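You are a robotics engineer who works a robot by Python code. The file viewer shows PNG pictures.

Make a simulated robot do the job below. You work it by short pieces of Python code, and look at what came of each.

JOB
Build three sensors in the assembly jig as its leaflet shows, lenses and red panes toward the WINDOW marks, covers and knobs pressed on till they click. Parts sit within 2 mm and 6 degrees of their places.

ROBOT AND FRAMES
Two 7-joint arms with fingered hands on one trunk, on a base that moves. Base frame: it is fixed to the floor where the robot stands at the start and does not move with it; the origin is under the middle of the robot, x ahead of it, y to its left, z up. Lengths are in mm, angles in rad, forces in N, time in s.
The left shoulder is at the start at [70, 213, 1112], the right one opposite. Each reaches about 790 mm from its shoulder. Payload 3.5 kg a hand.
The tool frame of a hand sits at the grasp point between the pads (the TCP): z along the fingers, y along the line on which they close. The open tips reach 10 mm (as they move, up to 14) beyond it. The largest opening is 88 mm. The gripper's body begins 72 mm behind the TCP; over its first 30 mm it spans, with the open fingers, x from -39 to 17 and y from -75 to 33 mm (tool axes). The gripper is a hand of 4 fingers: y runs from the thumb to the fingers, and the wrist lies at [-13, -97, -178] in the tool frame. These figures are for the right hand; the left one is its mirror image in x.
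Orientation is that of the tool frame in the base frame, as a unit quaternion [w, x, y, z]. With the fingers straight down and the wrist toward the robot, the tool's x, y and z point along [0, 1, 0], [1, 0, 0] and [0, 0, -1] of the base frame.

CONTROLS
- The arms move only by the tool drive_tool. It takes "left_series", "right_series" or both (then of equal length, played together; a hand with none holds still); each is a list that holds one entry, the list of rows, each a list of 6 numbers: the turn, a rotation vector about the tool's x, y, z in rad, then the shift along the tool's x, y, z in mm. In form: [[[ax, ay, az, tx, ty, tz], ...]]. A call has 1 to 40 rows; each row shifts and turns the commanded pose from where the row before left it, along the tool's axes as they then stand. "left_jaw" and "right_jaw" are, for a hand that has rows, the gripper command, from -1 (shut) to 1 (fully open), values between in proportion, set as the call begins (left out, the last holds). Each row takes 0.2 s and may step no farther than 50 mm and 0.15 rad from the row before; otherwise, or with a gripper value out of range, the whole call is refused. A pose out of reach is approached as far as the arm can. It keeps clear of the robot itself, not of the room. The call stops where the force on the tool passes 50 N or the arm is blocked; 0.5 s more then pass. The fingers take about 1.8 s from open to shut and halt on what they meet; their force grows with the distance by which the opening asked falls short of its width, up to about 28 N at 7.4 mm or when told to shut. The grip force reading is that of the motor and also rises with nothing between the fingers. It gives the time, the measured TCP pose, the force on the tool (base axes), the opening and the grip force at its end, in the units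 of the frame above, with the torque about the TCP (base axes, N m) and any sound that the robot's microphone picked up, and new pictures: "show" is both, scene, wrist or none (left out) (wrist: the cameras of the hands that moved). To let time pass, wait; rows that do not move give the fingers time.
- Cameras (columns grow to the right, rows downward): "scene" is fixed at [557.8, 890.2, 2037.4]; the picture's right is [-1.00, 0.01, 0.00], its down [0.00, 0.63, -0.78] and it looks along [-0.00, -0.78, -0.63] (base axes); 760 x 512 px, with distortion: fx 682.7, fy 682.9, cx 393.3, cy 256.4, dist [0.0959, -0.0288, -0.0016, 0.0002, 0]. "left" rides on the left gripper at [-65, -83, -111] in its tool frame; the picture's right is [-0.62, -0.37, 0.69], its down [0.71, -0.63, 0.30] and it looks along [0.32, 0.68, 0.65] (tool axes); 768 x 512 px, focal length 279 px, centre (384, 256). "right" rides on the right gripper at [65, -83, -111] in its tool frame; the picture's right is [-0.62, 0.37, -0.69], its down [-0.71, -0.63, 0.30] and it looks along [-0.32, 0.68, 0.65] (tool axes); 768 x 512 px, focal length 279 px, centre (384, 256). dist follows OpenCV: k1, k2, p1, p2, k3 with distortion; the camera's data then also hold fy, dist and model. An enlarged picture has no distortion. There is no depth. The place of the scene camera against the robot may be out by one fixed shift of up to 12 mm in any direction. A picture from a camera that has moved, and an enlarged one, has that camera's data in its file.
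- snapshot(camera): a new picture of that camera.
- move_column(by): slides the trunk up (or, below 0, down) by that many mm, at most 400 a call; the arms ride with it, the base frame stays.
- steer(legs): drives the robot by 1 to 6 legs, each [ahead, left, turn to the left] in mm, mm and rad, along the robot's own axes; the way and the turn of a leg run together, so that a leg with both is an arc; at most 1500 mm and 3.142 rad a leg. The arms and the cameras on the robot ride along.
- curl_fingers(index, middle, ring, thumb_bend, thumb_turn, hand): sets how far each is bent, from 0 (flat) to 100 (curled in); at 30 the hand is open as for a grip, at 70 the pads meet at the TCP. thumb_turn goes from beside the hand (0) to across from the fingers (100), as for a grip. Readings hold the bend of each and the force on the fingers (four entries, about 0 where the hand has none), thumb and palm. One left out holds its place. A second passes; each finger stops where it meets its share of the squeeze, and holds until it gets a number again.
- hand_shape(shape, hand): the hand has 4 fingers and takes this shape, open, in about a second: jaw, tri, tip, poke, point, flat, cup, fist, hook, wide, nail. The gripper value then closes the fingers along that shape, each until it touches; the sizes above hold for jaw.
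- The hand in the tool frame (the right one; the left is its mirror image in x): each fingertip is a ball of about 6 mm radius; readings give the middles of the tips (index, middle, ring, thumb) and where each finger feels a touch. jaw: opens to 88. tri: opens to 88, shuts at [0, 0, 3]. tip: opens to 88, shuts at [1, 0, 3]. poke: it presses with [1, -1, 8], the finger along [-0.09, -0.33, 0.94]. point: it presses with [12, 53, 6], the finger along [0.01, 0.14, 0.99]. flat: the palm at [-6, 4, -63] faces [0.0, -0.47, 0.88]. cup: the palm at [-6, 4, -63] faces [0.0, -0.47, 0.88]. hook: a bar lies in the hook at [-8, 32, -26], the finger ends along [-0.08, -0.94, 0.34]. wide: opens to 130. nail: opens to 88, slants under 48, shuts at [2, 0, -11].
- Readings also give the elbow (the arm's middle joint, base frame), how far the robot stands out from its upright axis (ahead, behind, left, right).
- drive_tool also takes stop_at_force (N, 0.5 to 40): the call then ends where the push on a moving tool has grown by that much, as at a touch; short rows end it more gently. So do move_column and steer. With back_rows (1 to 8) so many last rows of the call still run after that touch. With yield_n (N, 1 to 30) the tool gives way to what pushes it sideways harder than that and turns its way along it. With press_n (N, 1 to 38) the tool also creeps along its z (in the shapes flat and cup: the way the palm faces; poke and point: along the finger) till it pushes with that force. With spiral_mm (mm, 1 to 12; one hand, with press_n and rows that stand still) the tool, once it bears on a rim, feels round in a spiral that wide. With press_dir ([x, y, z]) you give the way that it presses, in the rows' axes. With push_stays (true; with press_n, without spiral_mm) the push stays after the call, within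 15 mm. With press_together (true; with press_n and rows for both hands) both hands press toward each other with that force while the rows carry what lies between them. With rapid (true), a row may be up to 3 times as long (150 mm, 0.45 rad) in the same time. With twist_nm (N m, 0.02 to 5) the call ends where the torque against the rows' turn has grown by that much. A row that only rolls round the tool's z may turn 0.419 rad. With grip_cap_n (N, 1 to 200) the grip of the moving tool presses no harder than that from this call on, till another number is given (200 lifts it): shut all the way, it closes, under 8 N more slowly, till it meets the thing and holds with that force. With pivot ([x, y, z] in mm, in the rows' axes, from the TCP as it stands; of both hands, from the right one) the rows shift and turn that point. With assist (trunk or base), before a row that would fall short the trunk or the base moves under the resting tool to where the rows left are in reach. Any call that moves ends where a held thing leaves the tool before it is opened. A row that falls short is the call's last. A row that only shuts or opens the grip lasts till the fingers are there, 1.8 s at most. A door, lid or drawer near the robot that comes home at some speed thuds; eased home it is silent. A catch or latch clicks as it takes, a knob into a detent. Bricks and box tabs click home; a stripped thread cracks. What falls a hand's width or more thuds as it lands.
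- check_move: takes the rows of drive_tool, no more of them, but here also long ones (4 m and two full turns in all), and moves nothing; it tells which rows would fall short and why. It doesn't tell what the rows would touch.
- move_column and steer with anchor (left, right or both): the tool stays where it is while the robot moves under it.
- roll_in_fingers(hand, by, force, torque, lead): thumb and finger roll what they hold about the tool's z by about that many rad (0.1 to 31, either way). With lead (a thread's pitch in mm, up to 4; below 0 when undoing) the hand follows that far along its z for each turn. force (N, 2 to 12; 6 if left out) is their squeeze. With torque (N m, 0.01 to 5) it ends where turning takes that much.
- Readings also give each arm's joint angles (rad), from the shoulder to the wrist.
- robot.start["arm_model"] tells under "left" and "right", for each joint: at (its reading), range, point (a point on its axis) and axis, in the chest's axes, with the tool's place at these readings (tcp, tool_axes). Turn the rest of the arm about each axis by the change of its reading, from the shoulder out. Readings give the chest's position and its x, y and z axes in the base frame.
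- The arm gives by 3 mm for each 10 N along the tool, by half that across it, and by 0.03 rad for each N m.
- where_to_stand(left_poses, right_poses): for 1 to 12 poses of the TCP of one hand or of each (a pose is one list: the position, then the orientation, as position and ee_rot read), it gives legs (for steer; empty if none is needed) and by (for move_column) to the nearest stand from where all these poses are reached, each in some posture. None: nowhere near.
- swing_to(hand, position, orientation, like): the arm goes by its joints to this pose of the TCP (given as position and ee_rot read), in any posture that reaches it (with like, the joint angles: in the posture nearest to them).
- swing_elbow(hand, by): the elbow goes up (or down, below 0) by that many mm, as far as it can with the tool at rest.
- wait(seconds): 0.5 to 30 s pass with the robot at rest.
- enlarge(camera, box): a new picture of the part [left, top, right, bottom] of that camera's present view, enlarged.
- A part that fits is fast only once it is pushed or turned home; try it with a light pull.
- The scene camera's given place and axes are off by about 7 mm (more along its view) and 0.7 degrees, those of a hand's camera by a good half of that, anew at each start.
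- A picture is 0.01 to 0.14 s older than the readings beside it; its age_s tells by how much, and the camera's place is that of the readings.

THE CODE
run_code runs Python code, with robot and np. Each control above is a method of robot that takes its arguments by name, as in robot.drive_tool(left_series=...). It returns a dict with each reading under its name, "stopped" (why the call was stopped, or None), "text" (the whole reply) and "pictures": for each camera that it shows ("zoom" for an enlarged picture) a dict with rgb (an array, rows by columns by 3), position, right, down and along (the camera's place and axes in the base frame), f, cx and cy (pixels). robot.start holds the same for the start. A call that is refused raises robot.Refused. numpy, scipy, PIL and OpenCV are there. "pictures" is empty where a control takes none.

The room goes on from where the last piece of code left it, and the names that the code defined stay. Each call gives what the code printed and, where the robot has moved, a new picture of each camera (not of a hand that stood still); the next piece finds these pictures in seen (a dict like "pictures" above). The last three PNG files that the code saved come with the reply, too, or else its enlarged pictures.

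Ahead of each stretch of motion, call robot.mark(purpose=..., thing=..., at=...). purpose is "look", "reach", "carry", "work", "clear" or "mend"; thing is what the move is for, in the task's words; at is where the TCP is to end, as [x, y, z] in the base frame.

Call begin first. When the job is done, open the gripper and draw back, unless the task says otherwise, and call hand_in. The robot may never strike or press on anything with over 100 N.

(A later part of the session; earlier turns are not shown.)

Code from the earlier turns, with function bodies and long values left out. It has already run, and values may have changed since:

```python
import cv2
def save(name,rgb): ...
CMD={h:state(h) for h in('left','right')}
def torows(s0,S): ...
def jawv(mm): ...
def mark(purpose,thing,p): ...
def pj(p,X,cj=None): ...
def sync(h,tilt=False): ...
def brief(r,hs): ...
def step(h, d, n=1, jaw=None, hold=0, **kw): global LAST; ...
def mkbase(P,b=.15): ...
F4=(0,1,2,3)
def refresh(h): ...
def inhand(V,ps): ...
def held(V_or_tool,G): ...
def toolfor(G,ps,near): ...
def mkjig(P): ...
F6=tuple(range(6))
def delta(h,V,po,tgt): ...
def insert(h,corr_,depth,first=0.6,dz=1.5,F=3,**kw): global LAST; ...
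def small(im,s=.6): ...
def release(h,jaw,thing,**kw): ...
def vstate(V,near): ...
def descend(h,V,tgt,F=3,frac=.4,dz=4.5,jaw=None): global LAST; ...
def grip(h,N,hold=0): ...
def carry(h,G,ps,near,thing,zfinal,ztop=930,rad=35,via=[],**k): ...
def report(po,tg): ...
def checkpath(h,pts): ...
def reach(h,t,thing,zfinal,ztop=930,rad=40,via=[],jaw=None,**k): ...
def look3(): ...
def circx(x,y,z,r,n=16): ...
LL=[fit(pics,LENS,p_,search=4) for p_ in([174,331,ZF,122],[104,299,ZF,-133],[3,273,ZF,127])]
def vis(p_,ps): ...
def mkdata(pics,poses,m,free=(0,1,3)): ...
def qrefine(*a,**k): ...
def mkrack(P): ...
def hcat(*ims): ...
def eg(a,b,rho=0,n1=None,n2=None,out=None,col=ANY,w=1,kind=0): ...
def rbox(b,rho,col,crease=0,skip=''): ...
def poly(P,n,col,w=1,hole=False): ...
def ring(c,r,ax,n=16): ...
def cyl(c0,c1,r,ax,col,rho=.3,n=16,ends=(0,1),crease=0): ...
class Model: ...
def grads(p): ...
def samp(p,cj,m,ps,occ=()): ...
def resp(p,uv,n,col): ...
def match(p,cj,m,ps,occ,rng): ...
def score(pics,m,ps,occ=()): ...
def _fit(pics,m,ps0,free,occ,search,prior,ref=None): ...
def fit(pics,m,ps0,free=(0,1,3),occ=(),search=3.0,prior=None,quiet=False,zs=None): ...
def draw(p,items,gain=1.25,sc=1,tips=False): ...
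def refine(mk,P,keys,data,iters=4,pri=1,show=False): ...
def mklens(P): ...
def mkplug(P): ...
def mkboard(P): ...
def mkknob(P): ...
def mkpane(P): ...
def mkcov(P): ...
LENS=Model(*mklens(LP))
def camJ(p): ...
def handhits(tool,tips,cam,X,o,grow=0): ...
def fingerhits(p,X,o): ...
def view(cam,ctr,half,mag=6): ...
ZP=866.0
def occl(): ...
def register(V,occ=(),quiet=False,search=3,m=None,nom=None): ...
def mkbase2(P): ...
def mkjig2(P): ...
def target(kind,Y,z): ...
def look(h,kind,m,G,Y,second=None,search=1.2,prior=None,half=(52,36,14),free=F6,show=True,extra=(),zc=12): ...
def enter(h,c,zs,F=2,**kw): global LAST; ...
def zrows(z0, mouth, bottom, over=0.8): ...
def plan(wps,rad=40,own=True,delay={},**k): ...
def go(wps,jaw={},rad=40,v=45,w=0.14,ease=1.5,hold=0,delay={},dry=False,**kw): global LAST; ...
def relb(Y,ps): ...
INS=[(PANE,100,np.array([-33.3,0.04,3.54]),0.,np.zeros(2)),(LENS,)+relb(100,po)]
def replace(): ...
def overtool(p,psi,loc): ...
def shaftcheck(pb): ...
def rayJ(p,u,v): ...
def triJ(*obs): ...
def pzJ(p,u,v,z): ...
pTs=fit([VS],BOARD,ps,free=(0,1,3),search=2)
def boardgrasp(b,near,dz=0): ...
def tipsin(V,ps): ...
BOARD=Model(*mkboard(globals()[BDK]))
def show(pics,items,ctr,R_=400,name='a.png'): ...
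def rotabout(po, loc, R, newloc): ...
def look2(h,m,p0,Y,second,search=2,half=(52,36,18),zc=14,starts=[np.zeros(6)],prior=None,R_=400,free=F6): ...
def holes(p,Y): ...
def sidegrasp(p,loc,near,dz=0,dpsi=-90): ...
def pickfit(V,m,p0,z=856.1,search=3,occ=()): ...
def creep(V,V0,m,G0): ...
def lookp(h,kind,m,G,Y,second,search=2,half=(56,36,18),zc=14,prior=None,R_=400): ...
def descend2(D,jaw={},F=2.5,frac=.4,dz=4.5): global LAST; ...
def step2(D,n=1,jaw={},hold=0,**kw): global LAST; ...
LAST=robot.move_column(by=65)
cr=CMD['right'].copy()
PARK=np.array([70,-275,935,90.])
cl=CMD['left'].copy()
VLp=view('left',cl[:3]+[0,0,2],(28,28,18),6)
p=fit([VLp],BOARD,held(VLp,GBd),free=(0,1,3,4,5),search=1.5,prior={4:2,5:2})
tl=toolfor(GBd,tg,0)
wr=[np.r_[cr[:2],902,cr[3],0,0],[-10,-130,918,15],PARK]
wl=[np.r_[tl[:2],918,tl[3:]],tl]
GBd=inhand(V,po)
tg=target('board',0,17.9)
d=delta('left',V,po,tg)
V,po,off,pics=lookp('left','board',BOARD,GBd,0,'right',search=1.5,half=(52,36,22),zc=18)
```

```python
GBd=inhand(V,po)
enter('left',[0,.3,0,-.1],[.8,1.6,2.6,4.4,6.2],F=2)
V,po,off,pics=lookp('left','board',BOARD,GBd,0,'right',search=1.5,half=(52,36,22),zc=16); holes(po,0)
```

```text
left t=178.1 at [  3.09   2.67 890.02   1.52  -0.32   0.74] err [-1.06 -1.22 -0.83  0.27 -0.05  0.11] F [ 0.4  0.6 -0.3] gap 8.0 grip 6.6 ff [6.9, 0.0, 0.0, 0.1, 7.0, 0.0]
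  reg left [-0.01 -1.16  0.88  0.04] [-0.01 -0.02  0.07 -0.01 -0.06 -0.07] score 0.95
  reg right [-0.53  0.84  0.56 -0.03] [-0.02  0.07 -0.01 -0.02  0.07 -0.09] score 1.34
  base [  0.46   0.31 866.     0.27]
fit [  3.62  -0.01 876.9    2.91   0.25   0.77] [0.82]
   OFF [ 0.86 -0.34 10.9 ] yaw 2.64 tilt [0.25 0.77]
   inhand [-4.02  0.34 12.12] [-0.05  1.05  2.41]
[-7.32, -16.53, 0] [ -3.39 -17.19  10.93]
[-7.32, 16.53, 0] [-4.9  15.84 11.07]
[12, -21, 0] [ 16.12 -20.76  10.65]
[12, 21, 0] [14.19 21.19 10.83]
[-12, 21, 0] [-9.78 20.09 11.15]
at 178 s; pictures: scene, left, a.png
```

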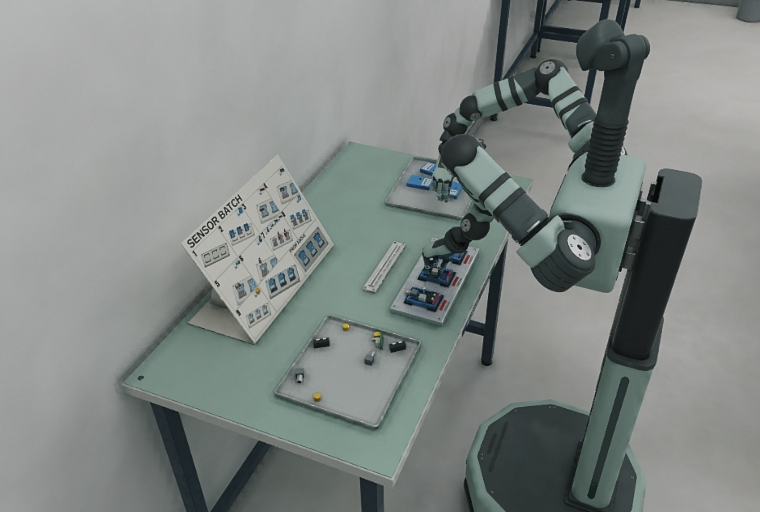

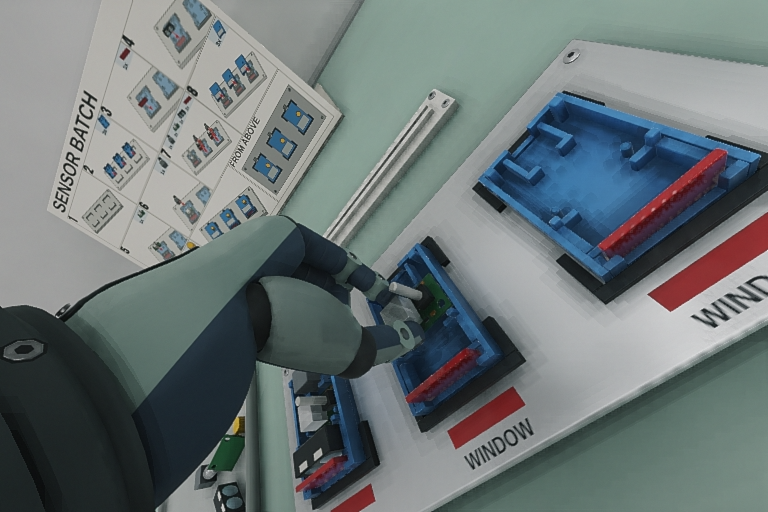

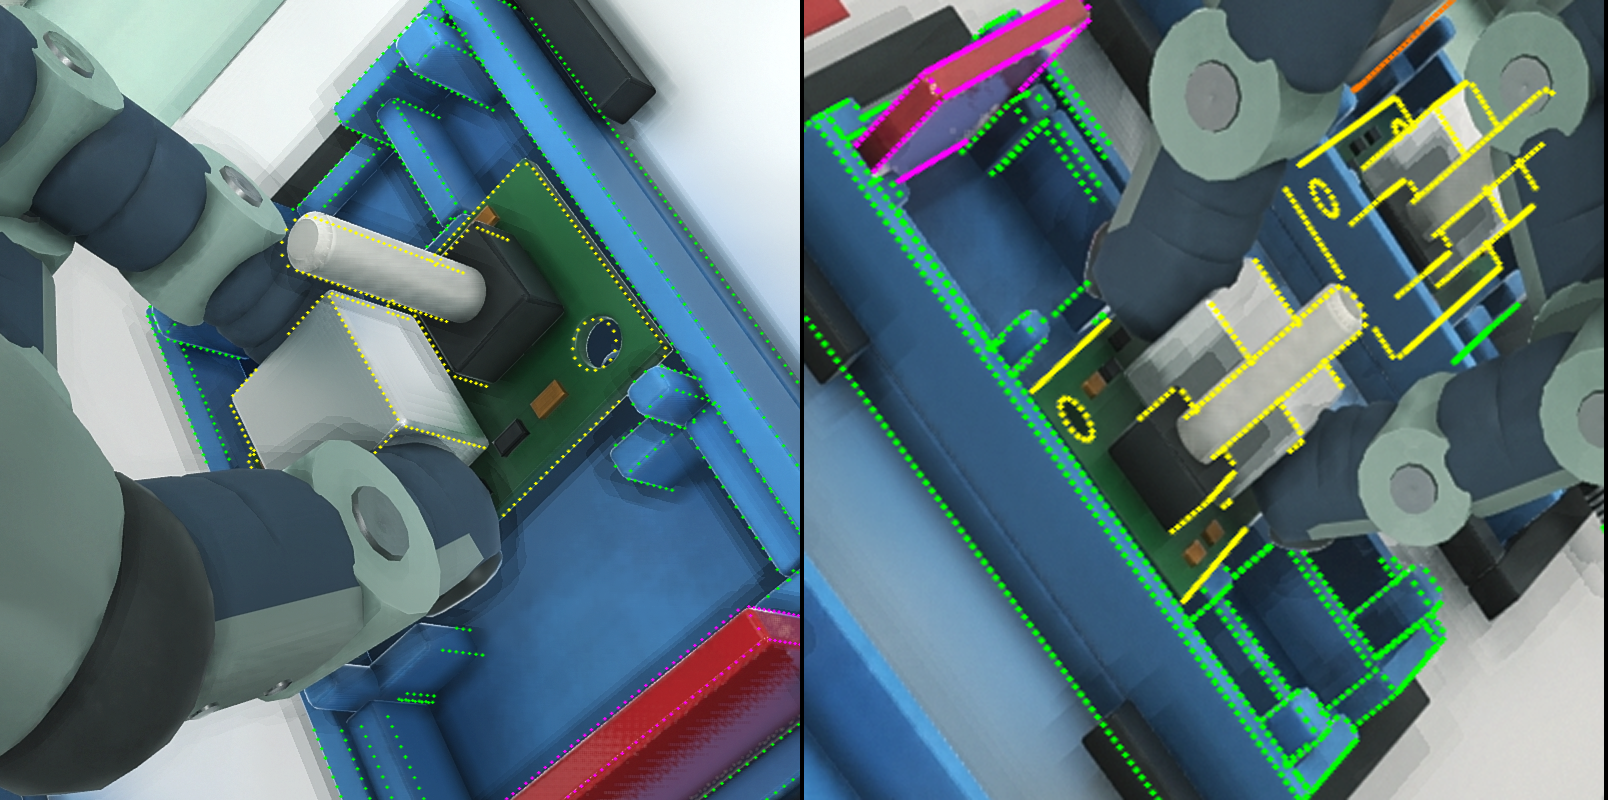

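```python
ph=held(V,GBd); holes(ph,0); off=report(ph,target('board',0,0))
enter('left',[-off[0]*.85,-off[1]*.9,0,0],[0,.5,1.1,1.7,2.4,3.1,3.8],F=2); print(LAST.get('left_touch'))
V,po,off,pics=lookp('left','board',BOARD,GBd,0,'right',search=.6,half=(52,36,22),zc=14,prior={3:.3,4:.3,5:.3}); holes(held(V,GBd),0)
```

```text
[-7.32, -16.53, 0] [ -4.18 -16.96  10.91]
[-7.32, 16.53, 0] [-4.31 16.1  11.07]
[12, -21, 0] [ 15.16 -21.35  10.98]
[12, 21, 0] [15.   20.65 11.19]
[-12, 21, 0] [-9.   20.55 11.07]
   OFF [ 0.77 -0.4  11.03] yaw 0.22 tilt [ 0.29 -0.27]
left t=179.8 at [  1.05   3.65 886.62   1.58  -0.38   0.75] err [-2.45 -0.6  -0.43  0.32 -0.11  0.12] F [-0.02 -0.22  1.3 ] gap 7.8 grip 6.3 ff [8.7, 0.1, 0.0, 0.0, 7.2, 0.0]
[[-1.3, 9.4, 5.2], None, None, [-0.9, -7.9, 2.7]]
  reg left [-0.97 -0.85  0.53  0.09] [ 0.   -0.    0.04 -0.   -0.04 -0.07] score 0.96
  reg right [-0.55  0.8   0.63 -0.03] [-0.02  0.09 -0.01 -0.02  0.07 -0.09] score 1.36
  base [  0.43   0.3  866.     0.32]
fit [  2.52   0.66 873.85   0.33   0.61  -0.57] [0.9]
   OFF [-0.22  0.35  7.85] yaw 0.01 tilt [ 0.61 -0.57]
   inhand [-4.    0.3  12.14] [ 0.32 -0.25 -0.15]
[-7.32, -16.53, 0] [ -5.24 -16.28   7.88]
[-7.32, 16.53, 0] [-5.33 16.78  8.04]
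[12, -21, 0] [ 14.09 -20.7    7.96]
[12, 21, 0] [13.98 21.3   8.17]
[-12, 21, 0] [-10.02  21.24   8.04]
at 180 s; pictures: scene, left, a.png
```

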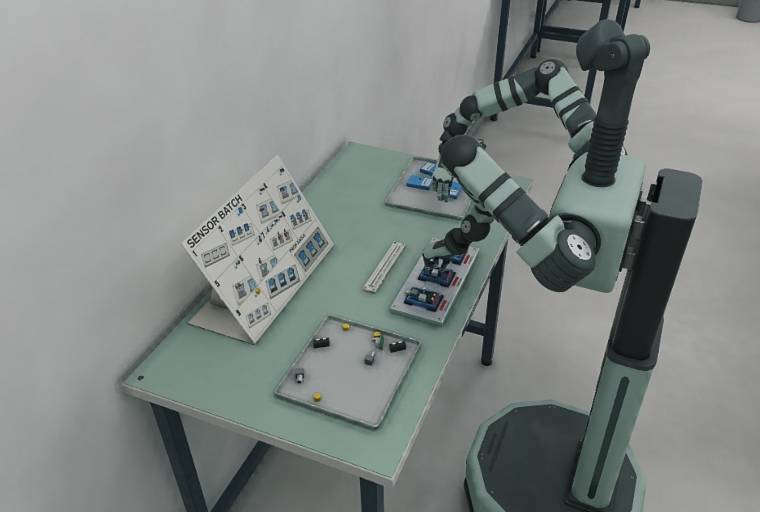

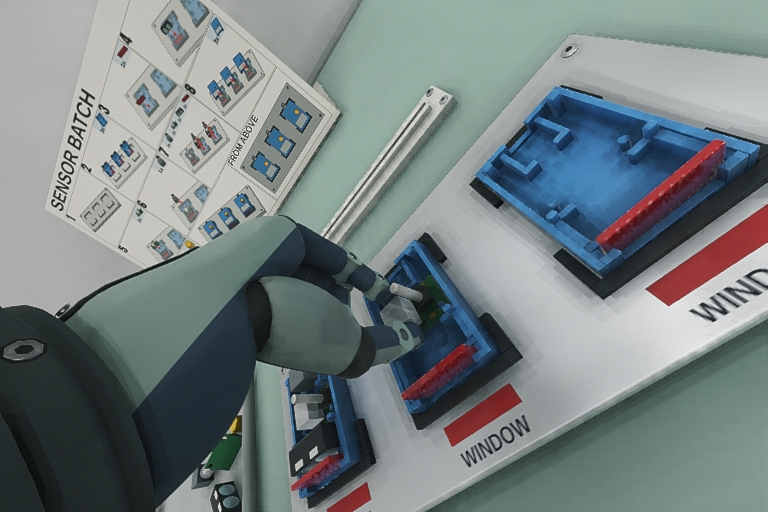

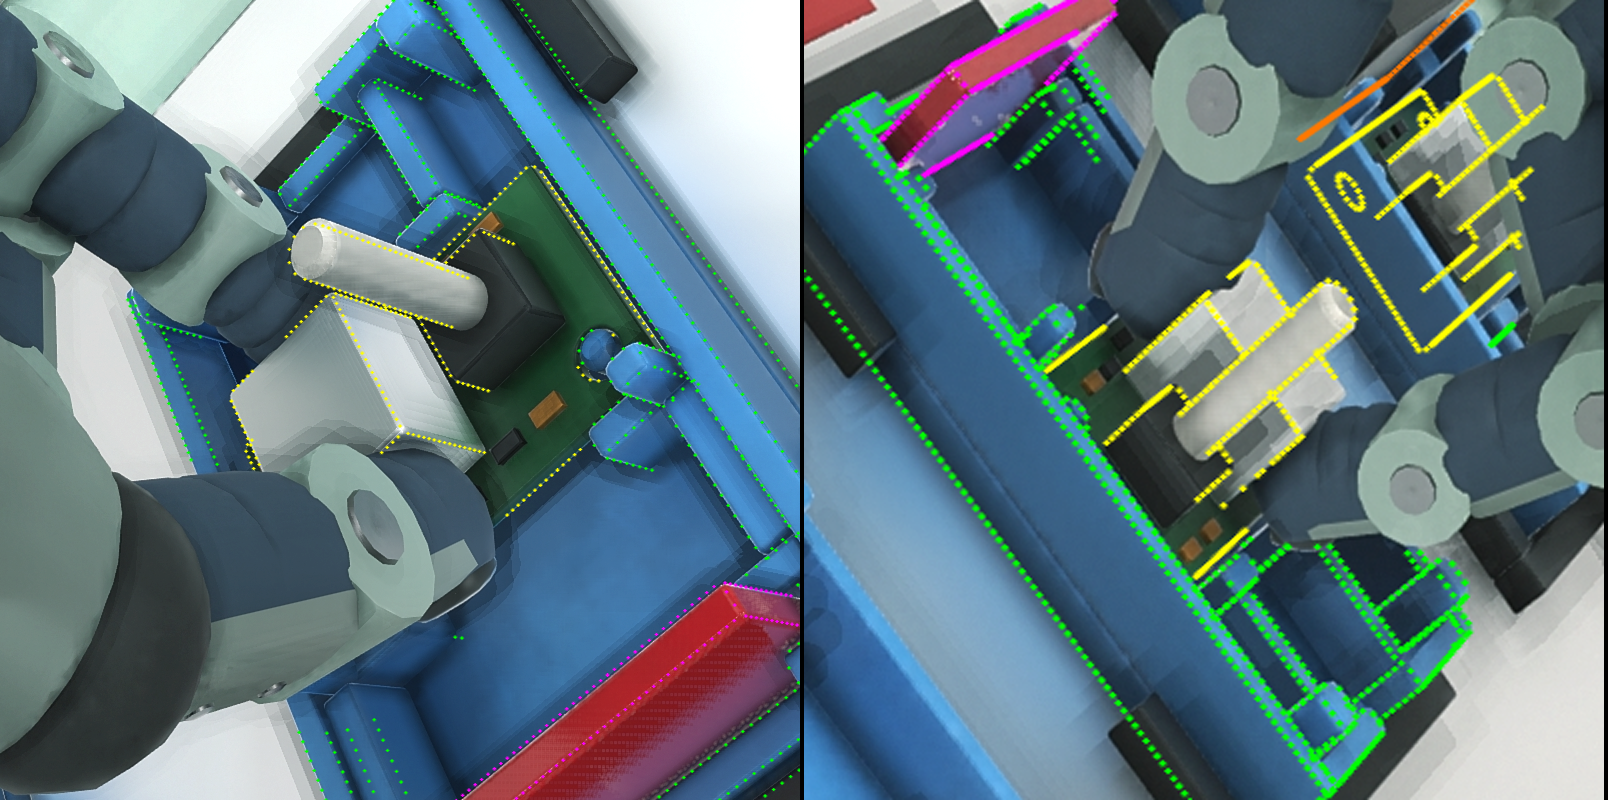

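```python
release('left',21,'circuit board',hold=1); print(LAST.get('left_touch'))
V,po,pics=look2('left',BOARD,target('board',0,4.2),0,'right',search=1.0,half=(52,36,20),starts=[np.zeros(6),[0,0,3,0,0,0]]); report(po,target('board',0,0)); holes(po,0)
```

```text
left t=181.5 at [  1.03   3.94 886.23   1.57  -0.36   0.78] err [-2.47 -0.31 -0.82  0.32 -0.09  0.16] F [-0.24 -0.21 -0.2 ] gap 22.0 grip 0.0 ff [0.0, 0.0, 0.0, 0.1, 0.0, 0.0]
None
  reg left [-0.93 -0.9   0.51  0.08] [ 0.    0.    0.03  0.   -0.02 -0.08] score 0.93
  reg right [-0.53  0.83  0.59 -0.03] [-0.02  0.06  0.   -0.02  0.07 -0.1 ] score 1.35
  base [  0.55   0.59 866.     0.04]
fit [  2.45   1.03 870.13  -0.18   0.09  -0.08] [0.85 0.86]
   OFF [-0.41  0.44  4.13] yaw -0.22 tilt [ 0.09 -0.08]
[-7.32, -16.53, 0] [ -5.48 -16.06   4.09]
[-7.32, 16.53, 0] [-5.36 17.    4.14]
[12, -21, 0] [ 13.82 -20.61   4.11]
[12, 21, 0] [13.98 21.39  4.18]
[-12, 21, 0] [-10.02  21.49   4.14]
at 181 s; pictures: scene, left, a.png
```

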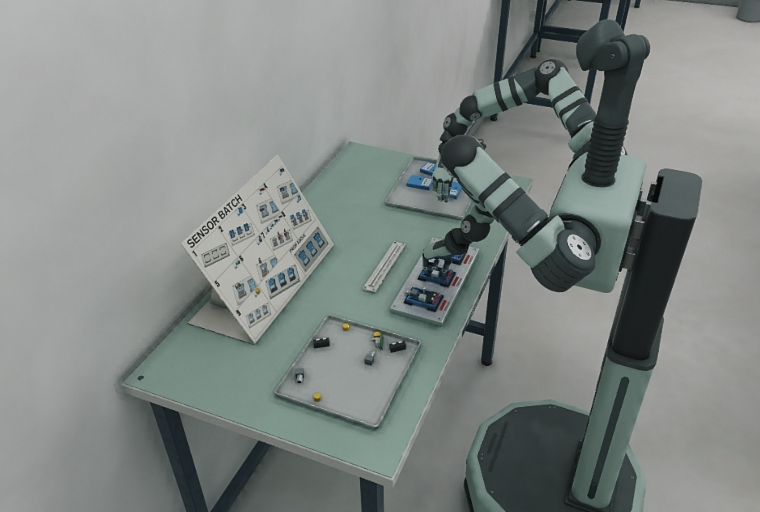

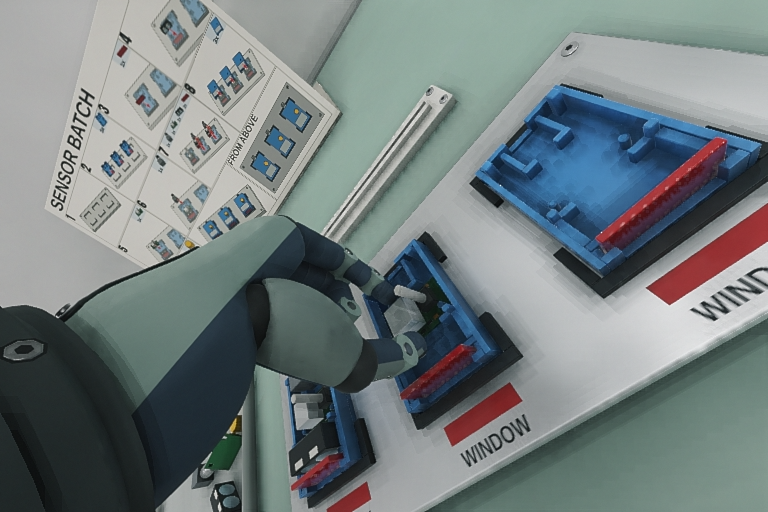

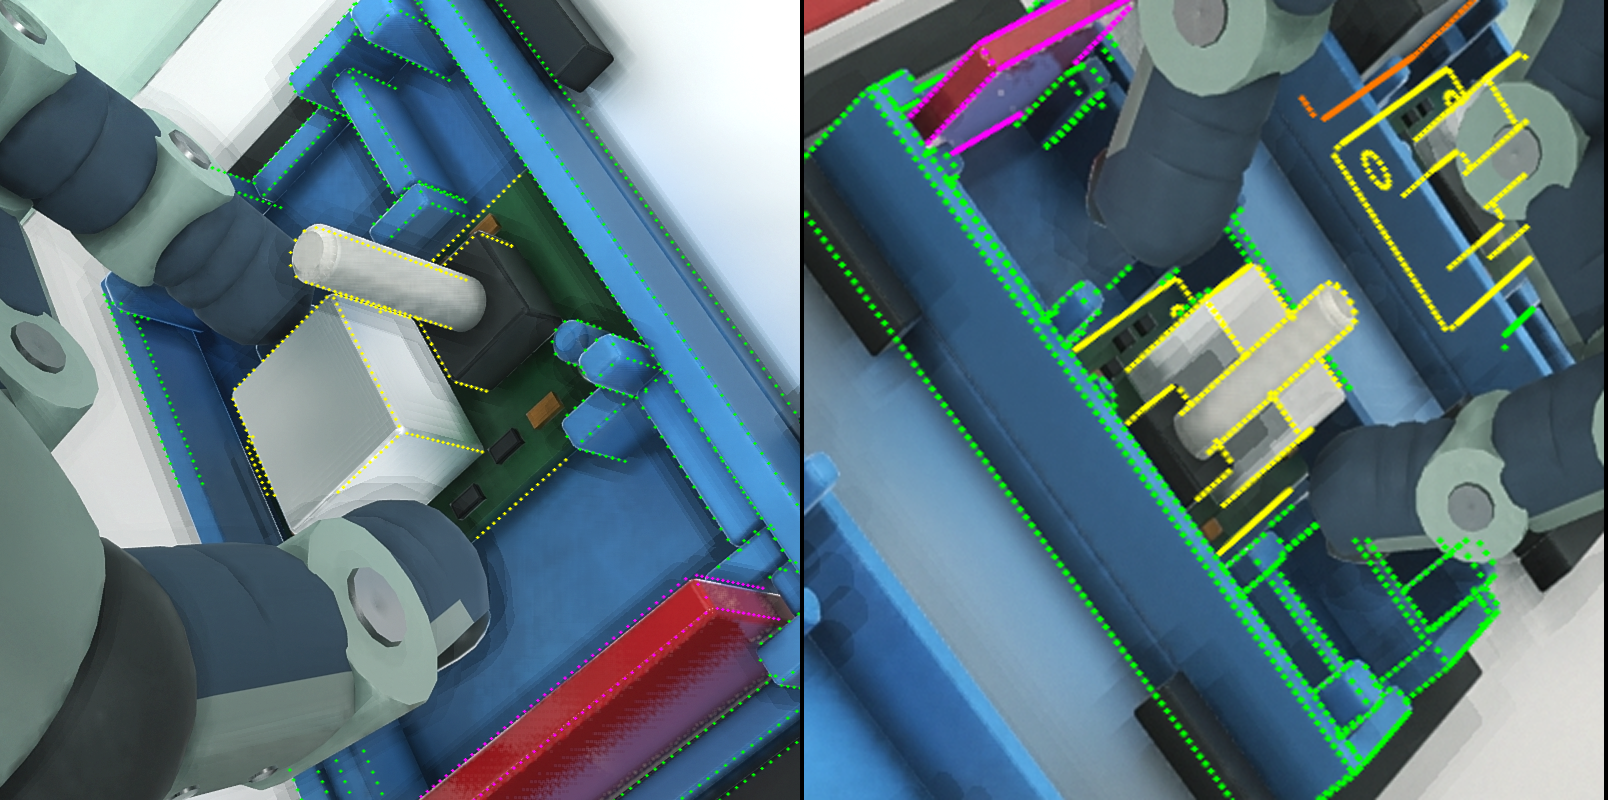

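```python
INS.append((BOARD,)+relb(0,po)); replace()
VS=view('scene',[80,370,862],(140,150,15),6)
LL[2]=fit([VS],LENS,LL[2],free=(0,1,3),search=3); LL[0]=fit([VS],LENS,LL[0],free=(0,1,3),search=3); pTs=fit([VS],BOARD,pTs,free=(0,1,3),search=2)
def orthoJ(p,z,xr,yr,s=6,grid=10,gain=1.4):
    X,Y=np.meshgrid(np.arange(xr[1],xr[0],-1/s),np.arange(yr[1],yr[0],-1/s),indexing='ij'); uv=pj(p,np.stack([X,Y,np.full(X.shape,z)],-1)).astype(np.float32)
    o=np.clip(cv2.remap(p['rgb'],uv[...,0],uv[...,1],cv2.INTER_CUBIC)*gain,0,255).astype(np.uint8); g=o.copy()
    for x in range(int(np.ceil(xr[0]/grid)*grid),int(xr[1]),grid): y=int((xr[1]-x)*s); cv2.line(g,(0,y),(o.shape[1],y),(255,255,0),1); cv2.putText(o,str(x),(2,y-2),0,.45,(255,0,0))
    for y in range(int(np.ceil(yr[0]/grid)*grid),int(yr[1]),grid): x=int((yr[1]-y)*s); cv2.line(g,(x,0),(x,o.shape[0]),(255,255,0),1); cv2.putText(o,str(y),(x+2,12),0,.45,(255,0,0))
    return cv2.addWeighted(o,.75,g,.25,0)
save('a.png',hcat(orthoJ(VS,855.3,(-50,90),(220,350)),orthoJ(VS,866,(-50,90),(220,350))))
```

```text
fit [  1.58 273.91 855.3  128.82   0.     0.  ] score [1.27]
fit [174.91 331.05 855.3  122.19   0.     0.  ] score [1.29]
fit [ 43.16 272.14 866.79  20.29   0.   104.  ] score [1.01]
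at 181 s; pictures: a.png
```

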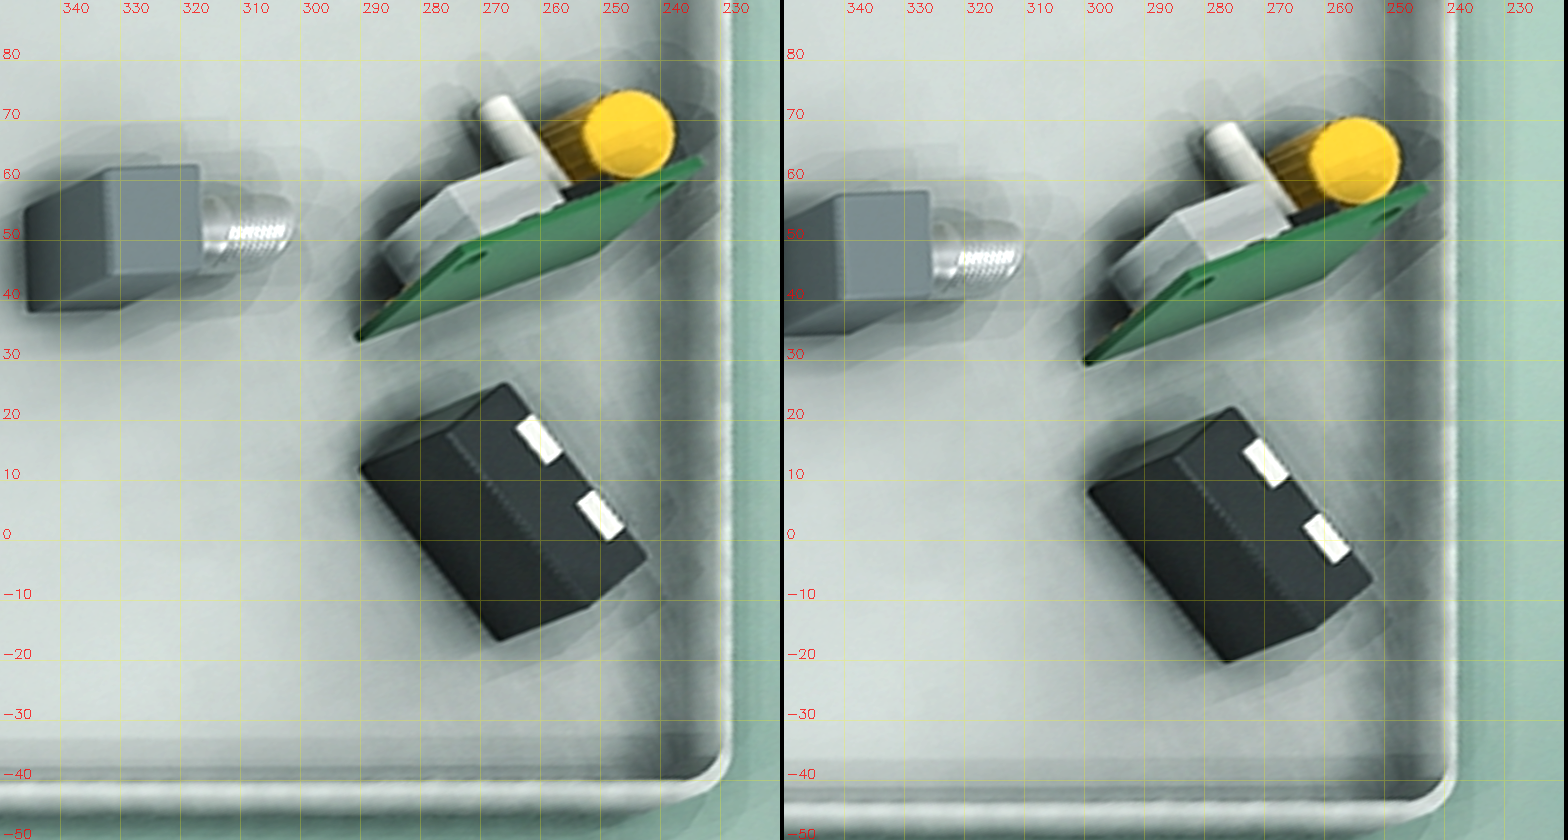

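```python
GL_T=np.array([0,0,15.3])
g=sidegrasp(LL[2],GL_T,30,16); print(g)
sync('left',tilt=True); reach('left',g,'lens block',g[2]-16,ztop=922,rad=25,hold=2)
V=view('left',LL[2][:3]+[0,0,12],(36,36,20),6); pl,ql=pickfit(V,LENS,LL[2],z=855.6,search=4); p4=fit([V],LENS,pl,free=F4,search=0); print(tipsin(V,ql))
save('a.png',draw(V,[(LENS,pl)],tips=True,gain=1.5))
```

```text
[  1.58 273.91 886.6   38.82   0.     0.  ]
left t=184.2 at [  3.55 274.25 883.71  38.48  -0.02  -0.2 ] err [ 1.97  0.34 -2.89 -0.34 -0.02 -0.2 ] F [ 0.04 -0.09 -0.6 ] gap 21.5 grip 0.0 ff [0.0, 0.1, 0.1, 0.0, 0.0, 0.0]
fit [  0.89 272.81 855.6  129.25   0.     0.  ] score [0.99]
fit [  1.33 274.52 853.37 129.21   0.     0.  ] score [1.12]
[[ -0.19 -19.48  25.31]
 [  6.71  -0.55  68.08]
 [ 19.86   1.67  75.33]
 [ -0.45  13.93  25.8 ]]
at 184 s; pictures: scene, left, a.png
```

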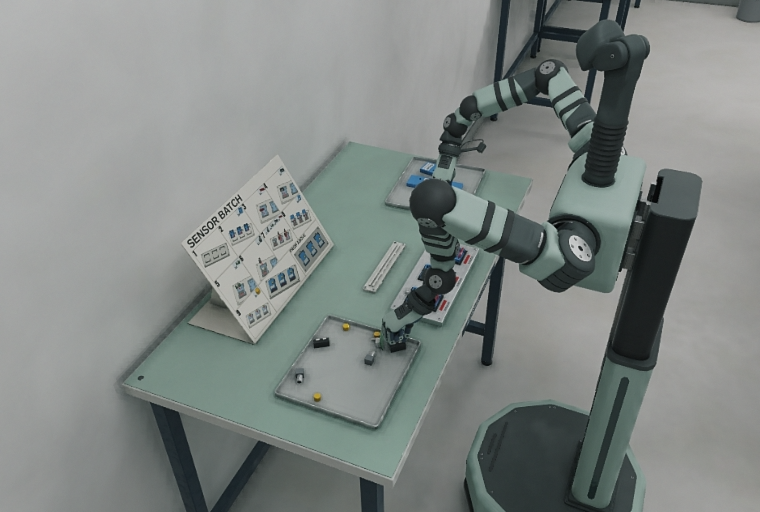

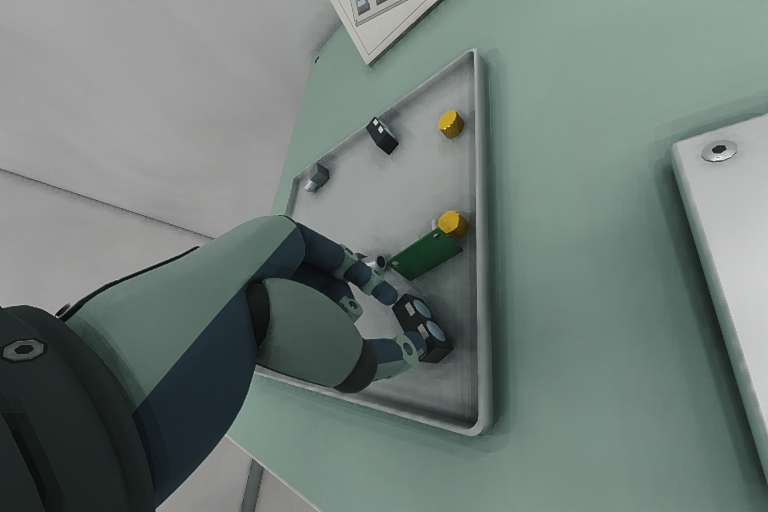

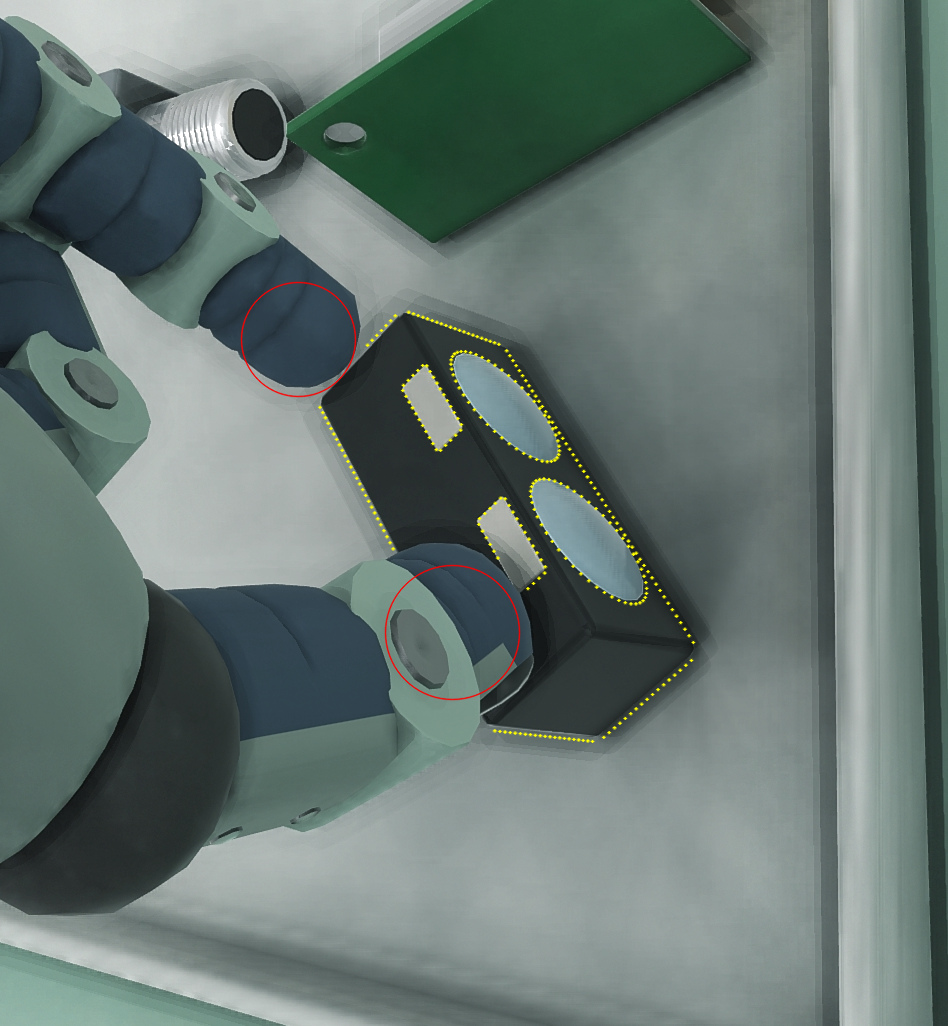

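```python
pl,ql=pickfit(V,LENS,p4,z=854.2,search=2)
d=sidegrasp(ql,GL_T,30)-vstate(V,30); d[4:]=0; print(d)
def descend3(h,d,jaw,F=2.5,zs=(.05,.14,.4,.7,1)):
    global LAST
    S=[CMD[h]+d*np.array([k,k,t,k,k,k]) for i,t in enumerate(zs) for k in [min(1,(i+1)/2)]]
    r=robot.drive_tool(**{h+'_series':[torows(CMD[h],S)],h+'_jaw':jawv(jaw)},stop_at_force=F); LAST=r; CMD[h]=S[-1]; brief(r,[h]); print(r.get(h+'_touch'))
descend3('left',d,45.5)
V=view('left',LL[2][:3]+[0,0,10],(36,36,18),6); pl,ql=pickfit(V,LENS,pl,z=855.3,search=3); p4=fit([V],LENS,pl,free=F4,search=0); print(tipsin(V,ql),tipsin(V,p4))
save('a.png',draw(V,[(LENS,p4)],tips=True,gain=1.5))
```

```text
fit [  1.21 273.91 854.2  129.23   0.     0.  ] score [1.11]
[ -3.37  -0.65 -14.21   0.75   0.     0.  ]
left t=185.5 at [  0.79 274.33 870.76  39.44   0.04  -0.07] err [ 2.57  1.07 -1.63 -0.13  0.04 -0.07] F [ 0.38 -0.39  0.6 ] gap 44.3 grip 0.1 ff [0.0, 0.0, 0.0, 0.1, 0.0, 0.1]
None
fit [  0.77 273.44 855.3  129.31   0.     0.  ] score [1.12]
fit [  1.1  274.71 853.92 129.06   0.     0.  ] score [1.16]
[[  0.33 -29.18  11.34]
 [  7.82   1.91  55.45]
 [ 20.92   4.33  62.74]
 [  0.31  27.72  12.98]] [[  0.08 -27.12  12.71]
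 [  7.43   4.    56.83]
 [ 20.52   6.48  64.11]
 [ -0.2   29.78  14.36]]
at 186 s; pictures: scene, left, a.png
```

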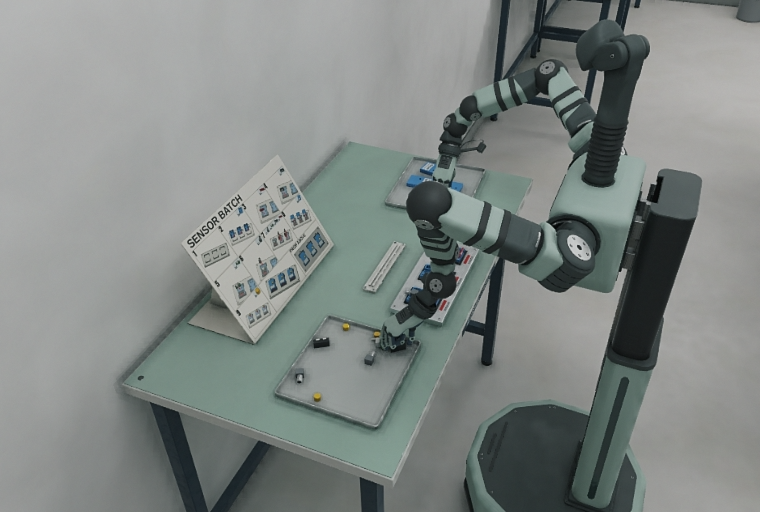

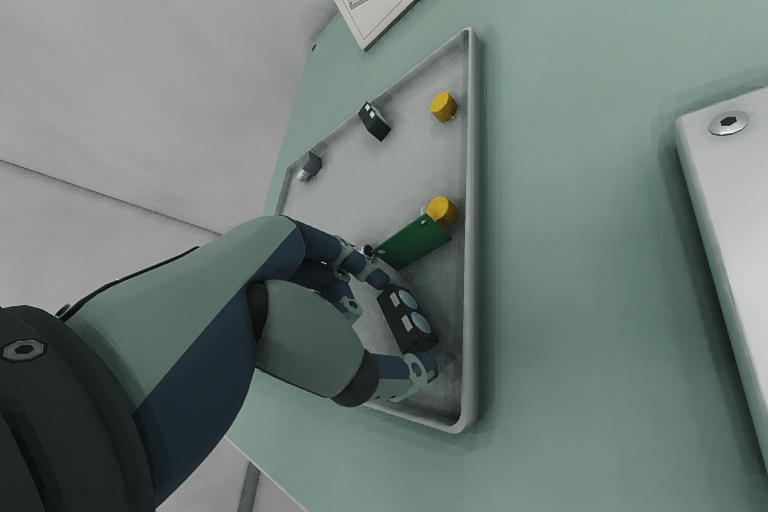

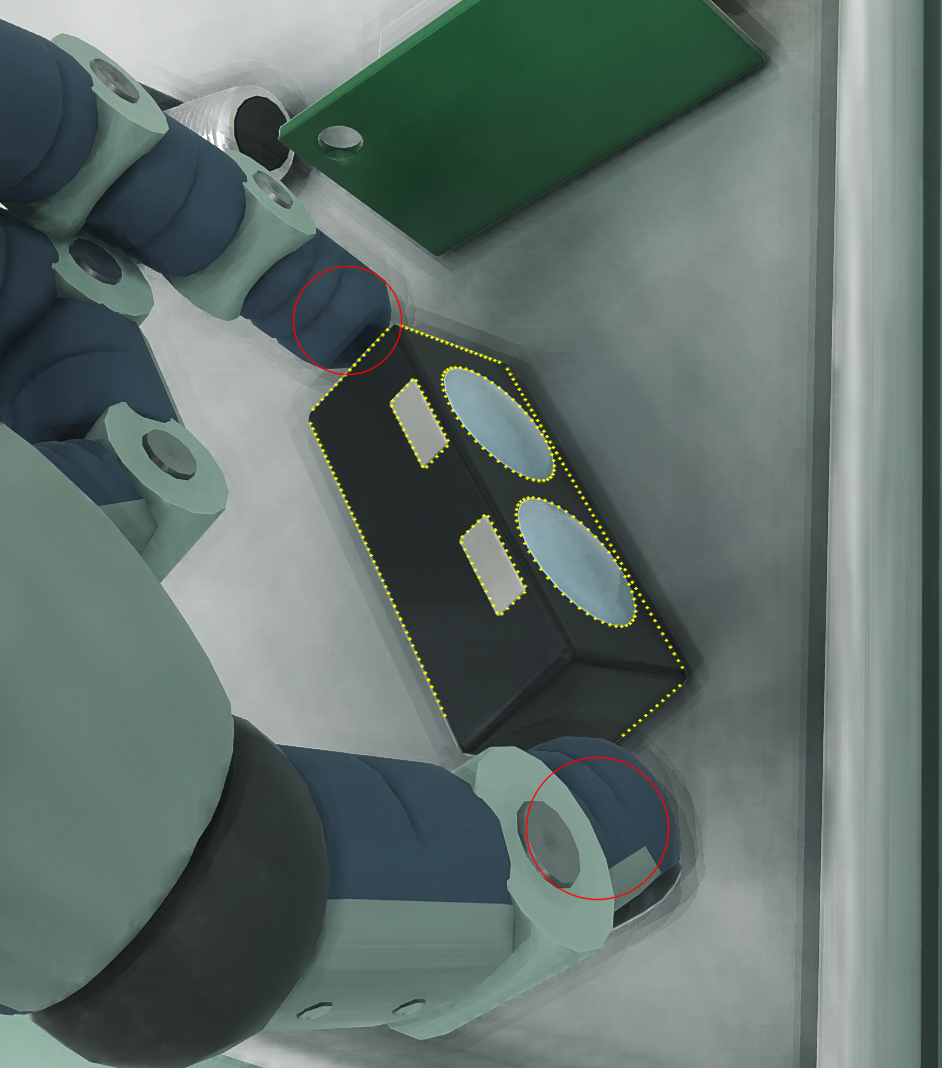

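```python
step2({'left':[0,0,-.8]},jaw={'left':0},hold=3,grip_cap_n=7)
assert LAST['left_touch'][0] and LAST['left_touch'][3]
V0=view('left',LL[2][:3]+[0,0,10],(36,36,18),6); p4=fit([V0],LENS,p4,free=F4,search=2); GL=inhand(V0,p4); print(GL[0])
mark('carry','lens block',sidegrasp(target('lens',0,7),GL_T,-90))
S=[CMD['left']+[0,0,z,0,0,0] for z in (2,8,18,30)]; r=robot.drive_tool(left_series=[torows(CMD['left'],S)]); CMD['left']=S[-1]; LAST=r; brief(r,['left']); print(r['left_touch'])
V=view('left',LL[2][:3]+[0,0,40],(36,36,18),6); p=fit([V],LENS,held(V,GL),free=F6,search=2); GL=inhand(V,p); print(GL[0])
save('a.png',draw(V,[(LENS,p)],tips=True,gain=1.5))
```

```text
left t=187.1 at [  0.47 274.36 870.49  39.41   0.01  -0.09] err [ 2.25  1.1  -1.1  -0.16  0.01 -0.09] F [-0.2  -0.84 -1.2 ] gap 35.2 grip 7.1 ff [6.1, 0.0, 0.0, 0.1, 6.0, 0.1]
   [[-0.6, 23.6, 3.4], [6.7, -2.5, -46.0], [20.4, -6.0, -51.0], [0.4, -23.1, 2.3]] [[-0.2, 18.5, 3.3], None, None, [-0.4, -18.7, 1.9]]
fit [  1.21 274.38 854.99 129.09   0.     0.  ] score [1.14 1.14 1.14]
[-0.44  0.59 15.5 ]
left t=188.4 at [ -0.66 272.41 901.21  39.37   0.    -0.16] err [ 1.13 -0.86 -0.38 -0.2   0.   -0.16] F [-0.21  0.78 -0.7 ] gap 33.2 grip 6.7 ff [6.3, 0.0, 0.1, 0.0, 6.4, 0.0]
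[[-0.2, 18.8, 3.7], None, None, [-0.4, -18.7, 1.9]]
fit [  0.12 272.26 885.31 128.99   0.54   0.82] score [1.59 1.59 1.59]
[-0.57  0.51 15.9 ]
at 188 s; pictures: scene, left, a.png
```

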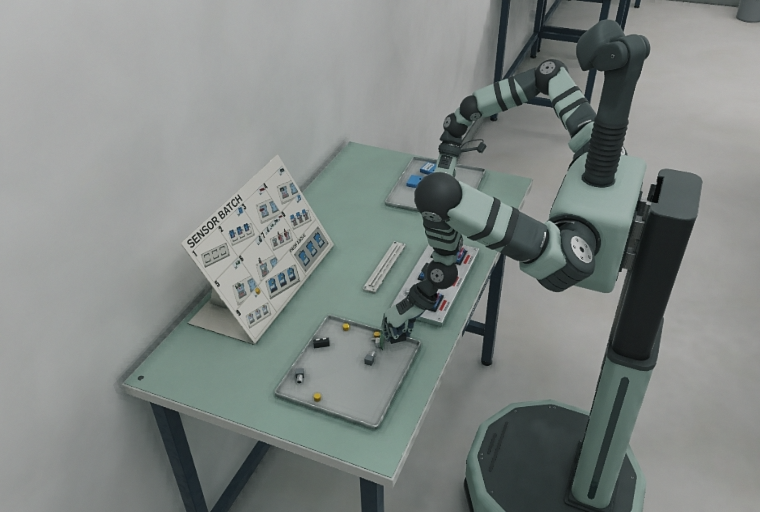

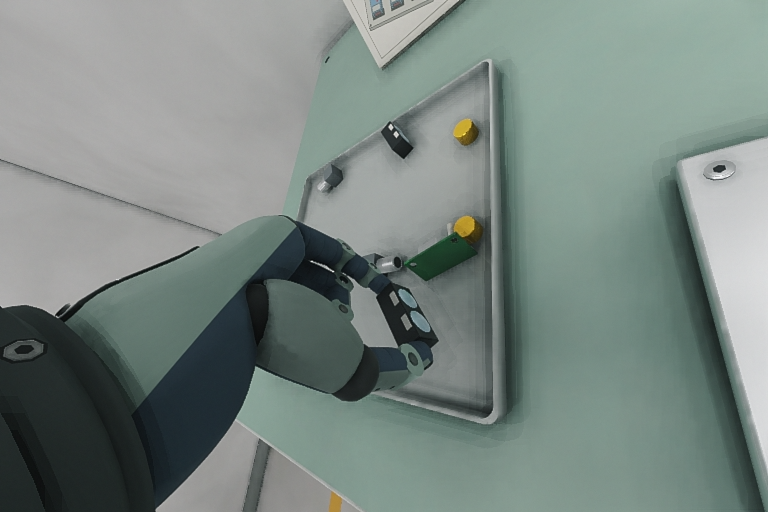

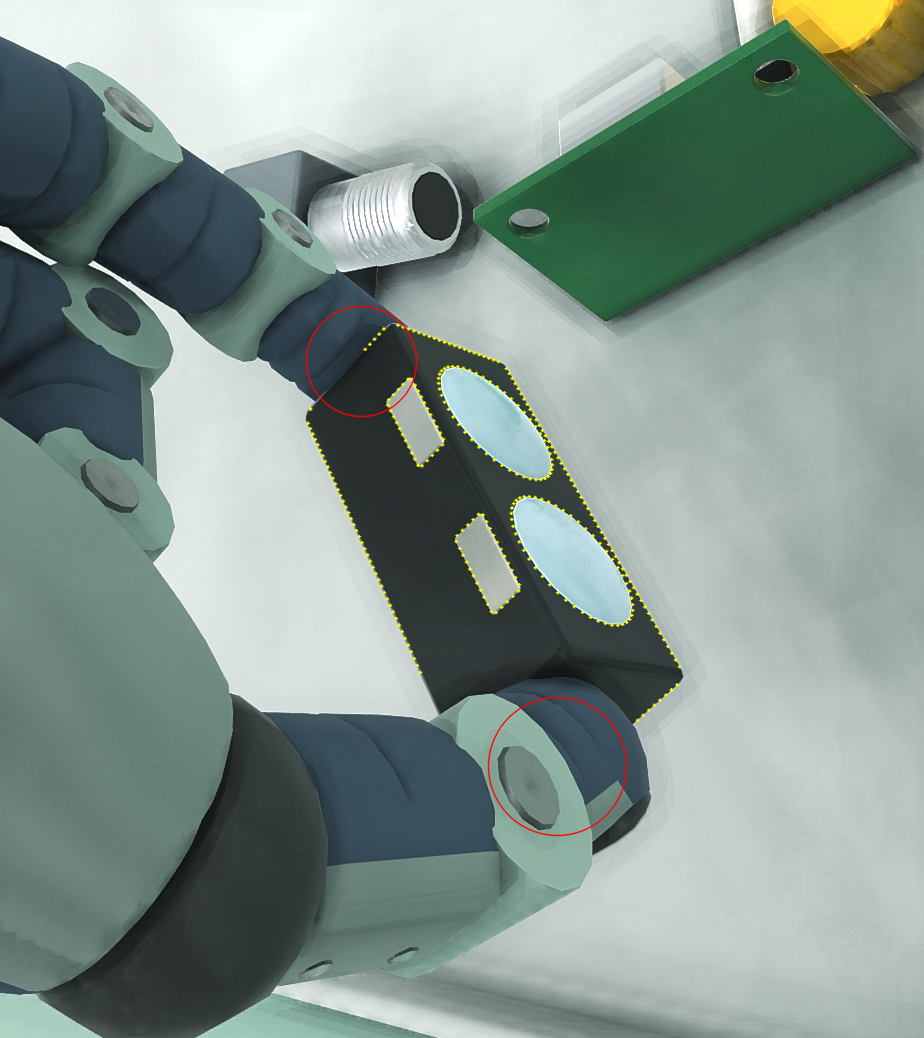

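```python
GL=inhand(V,np.r_[p[:4],p[4]*.5,p[5]*.5])
carry('left',GL,target('lens',0,23),-90,'lens block',ZP+7,ztop=926,rad=20,hold=2); print(LAST.get('left_touch'))
V,po,off,pics=lookp('left','lens',LENS,GL,0,'right',search=2,half=(52,36,22),zc=20)
```

```text
left t=192.6 at [-19.18   2.35 902.42 -89.59  -0.25   0.23] err [ 0.47  1.19 -2.47 -0.01  0.02 -0.01] F [-0.26  0.11 -1.5 ] gap 33.3 grip 6.7 ff [6.1, 0.0, 0.0, 0.0, 6.2, 0.0]
[[0.1, 19.2, 4.6], None, None, [-0.6, -18.8, 2.4]]
  reg left [ 0.32 -0.96 -0.25  0.07] [ 0.02 -0.04 -0.05 -0.01 -0.1  -0.04] score 1.14
  reg right [-1.1   0.83 -0.48  0.  ] [-0.02  0.1  -0.05 -0.02  0.08 -0.02] score 1.32
  base [  0.5    0.47 866.     0.01]
fit [-19.84   2.59 886.43  -0.03   0.48   0.38] [1.12]
   OFF [ 0.36  2.13 20.43] yaw -0.05 tilt [0.48 0.38]
   inhand [-0.4   0.66 16.31] [ 0.35  0.33 -0.01]
at 193 s; pictures: scene, left, a.png
```

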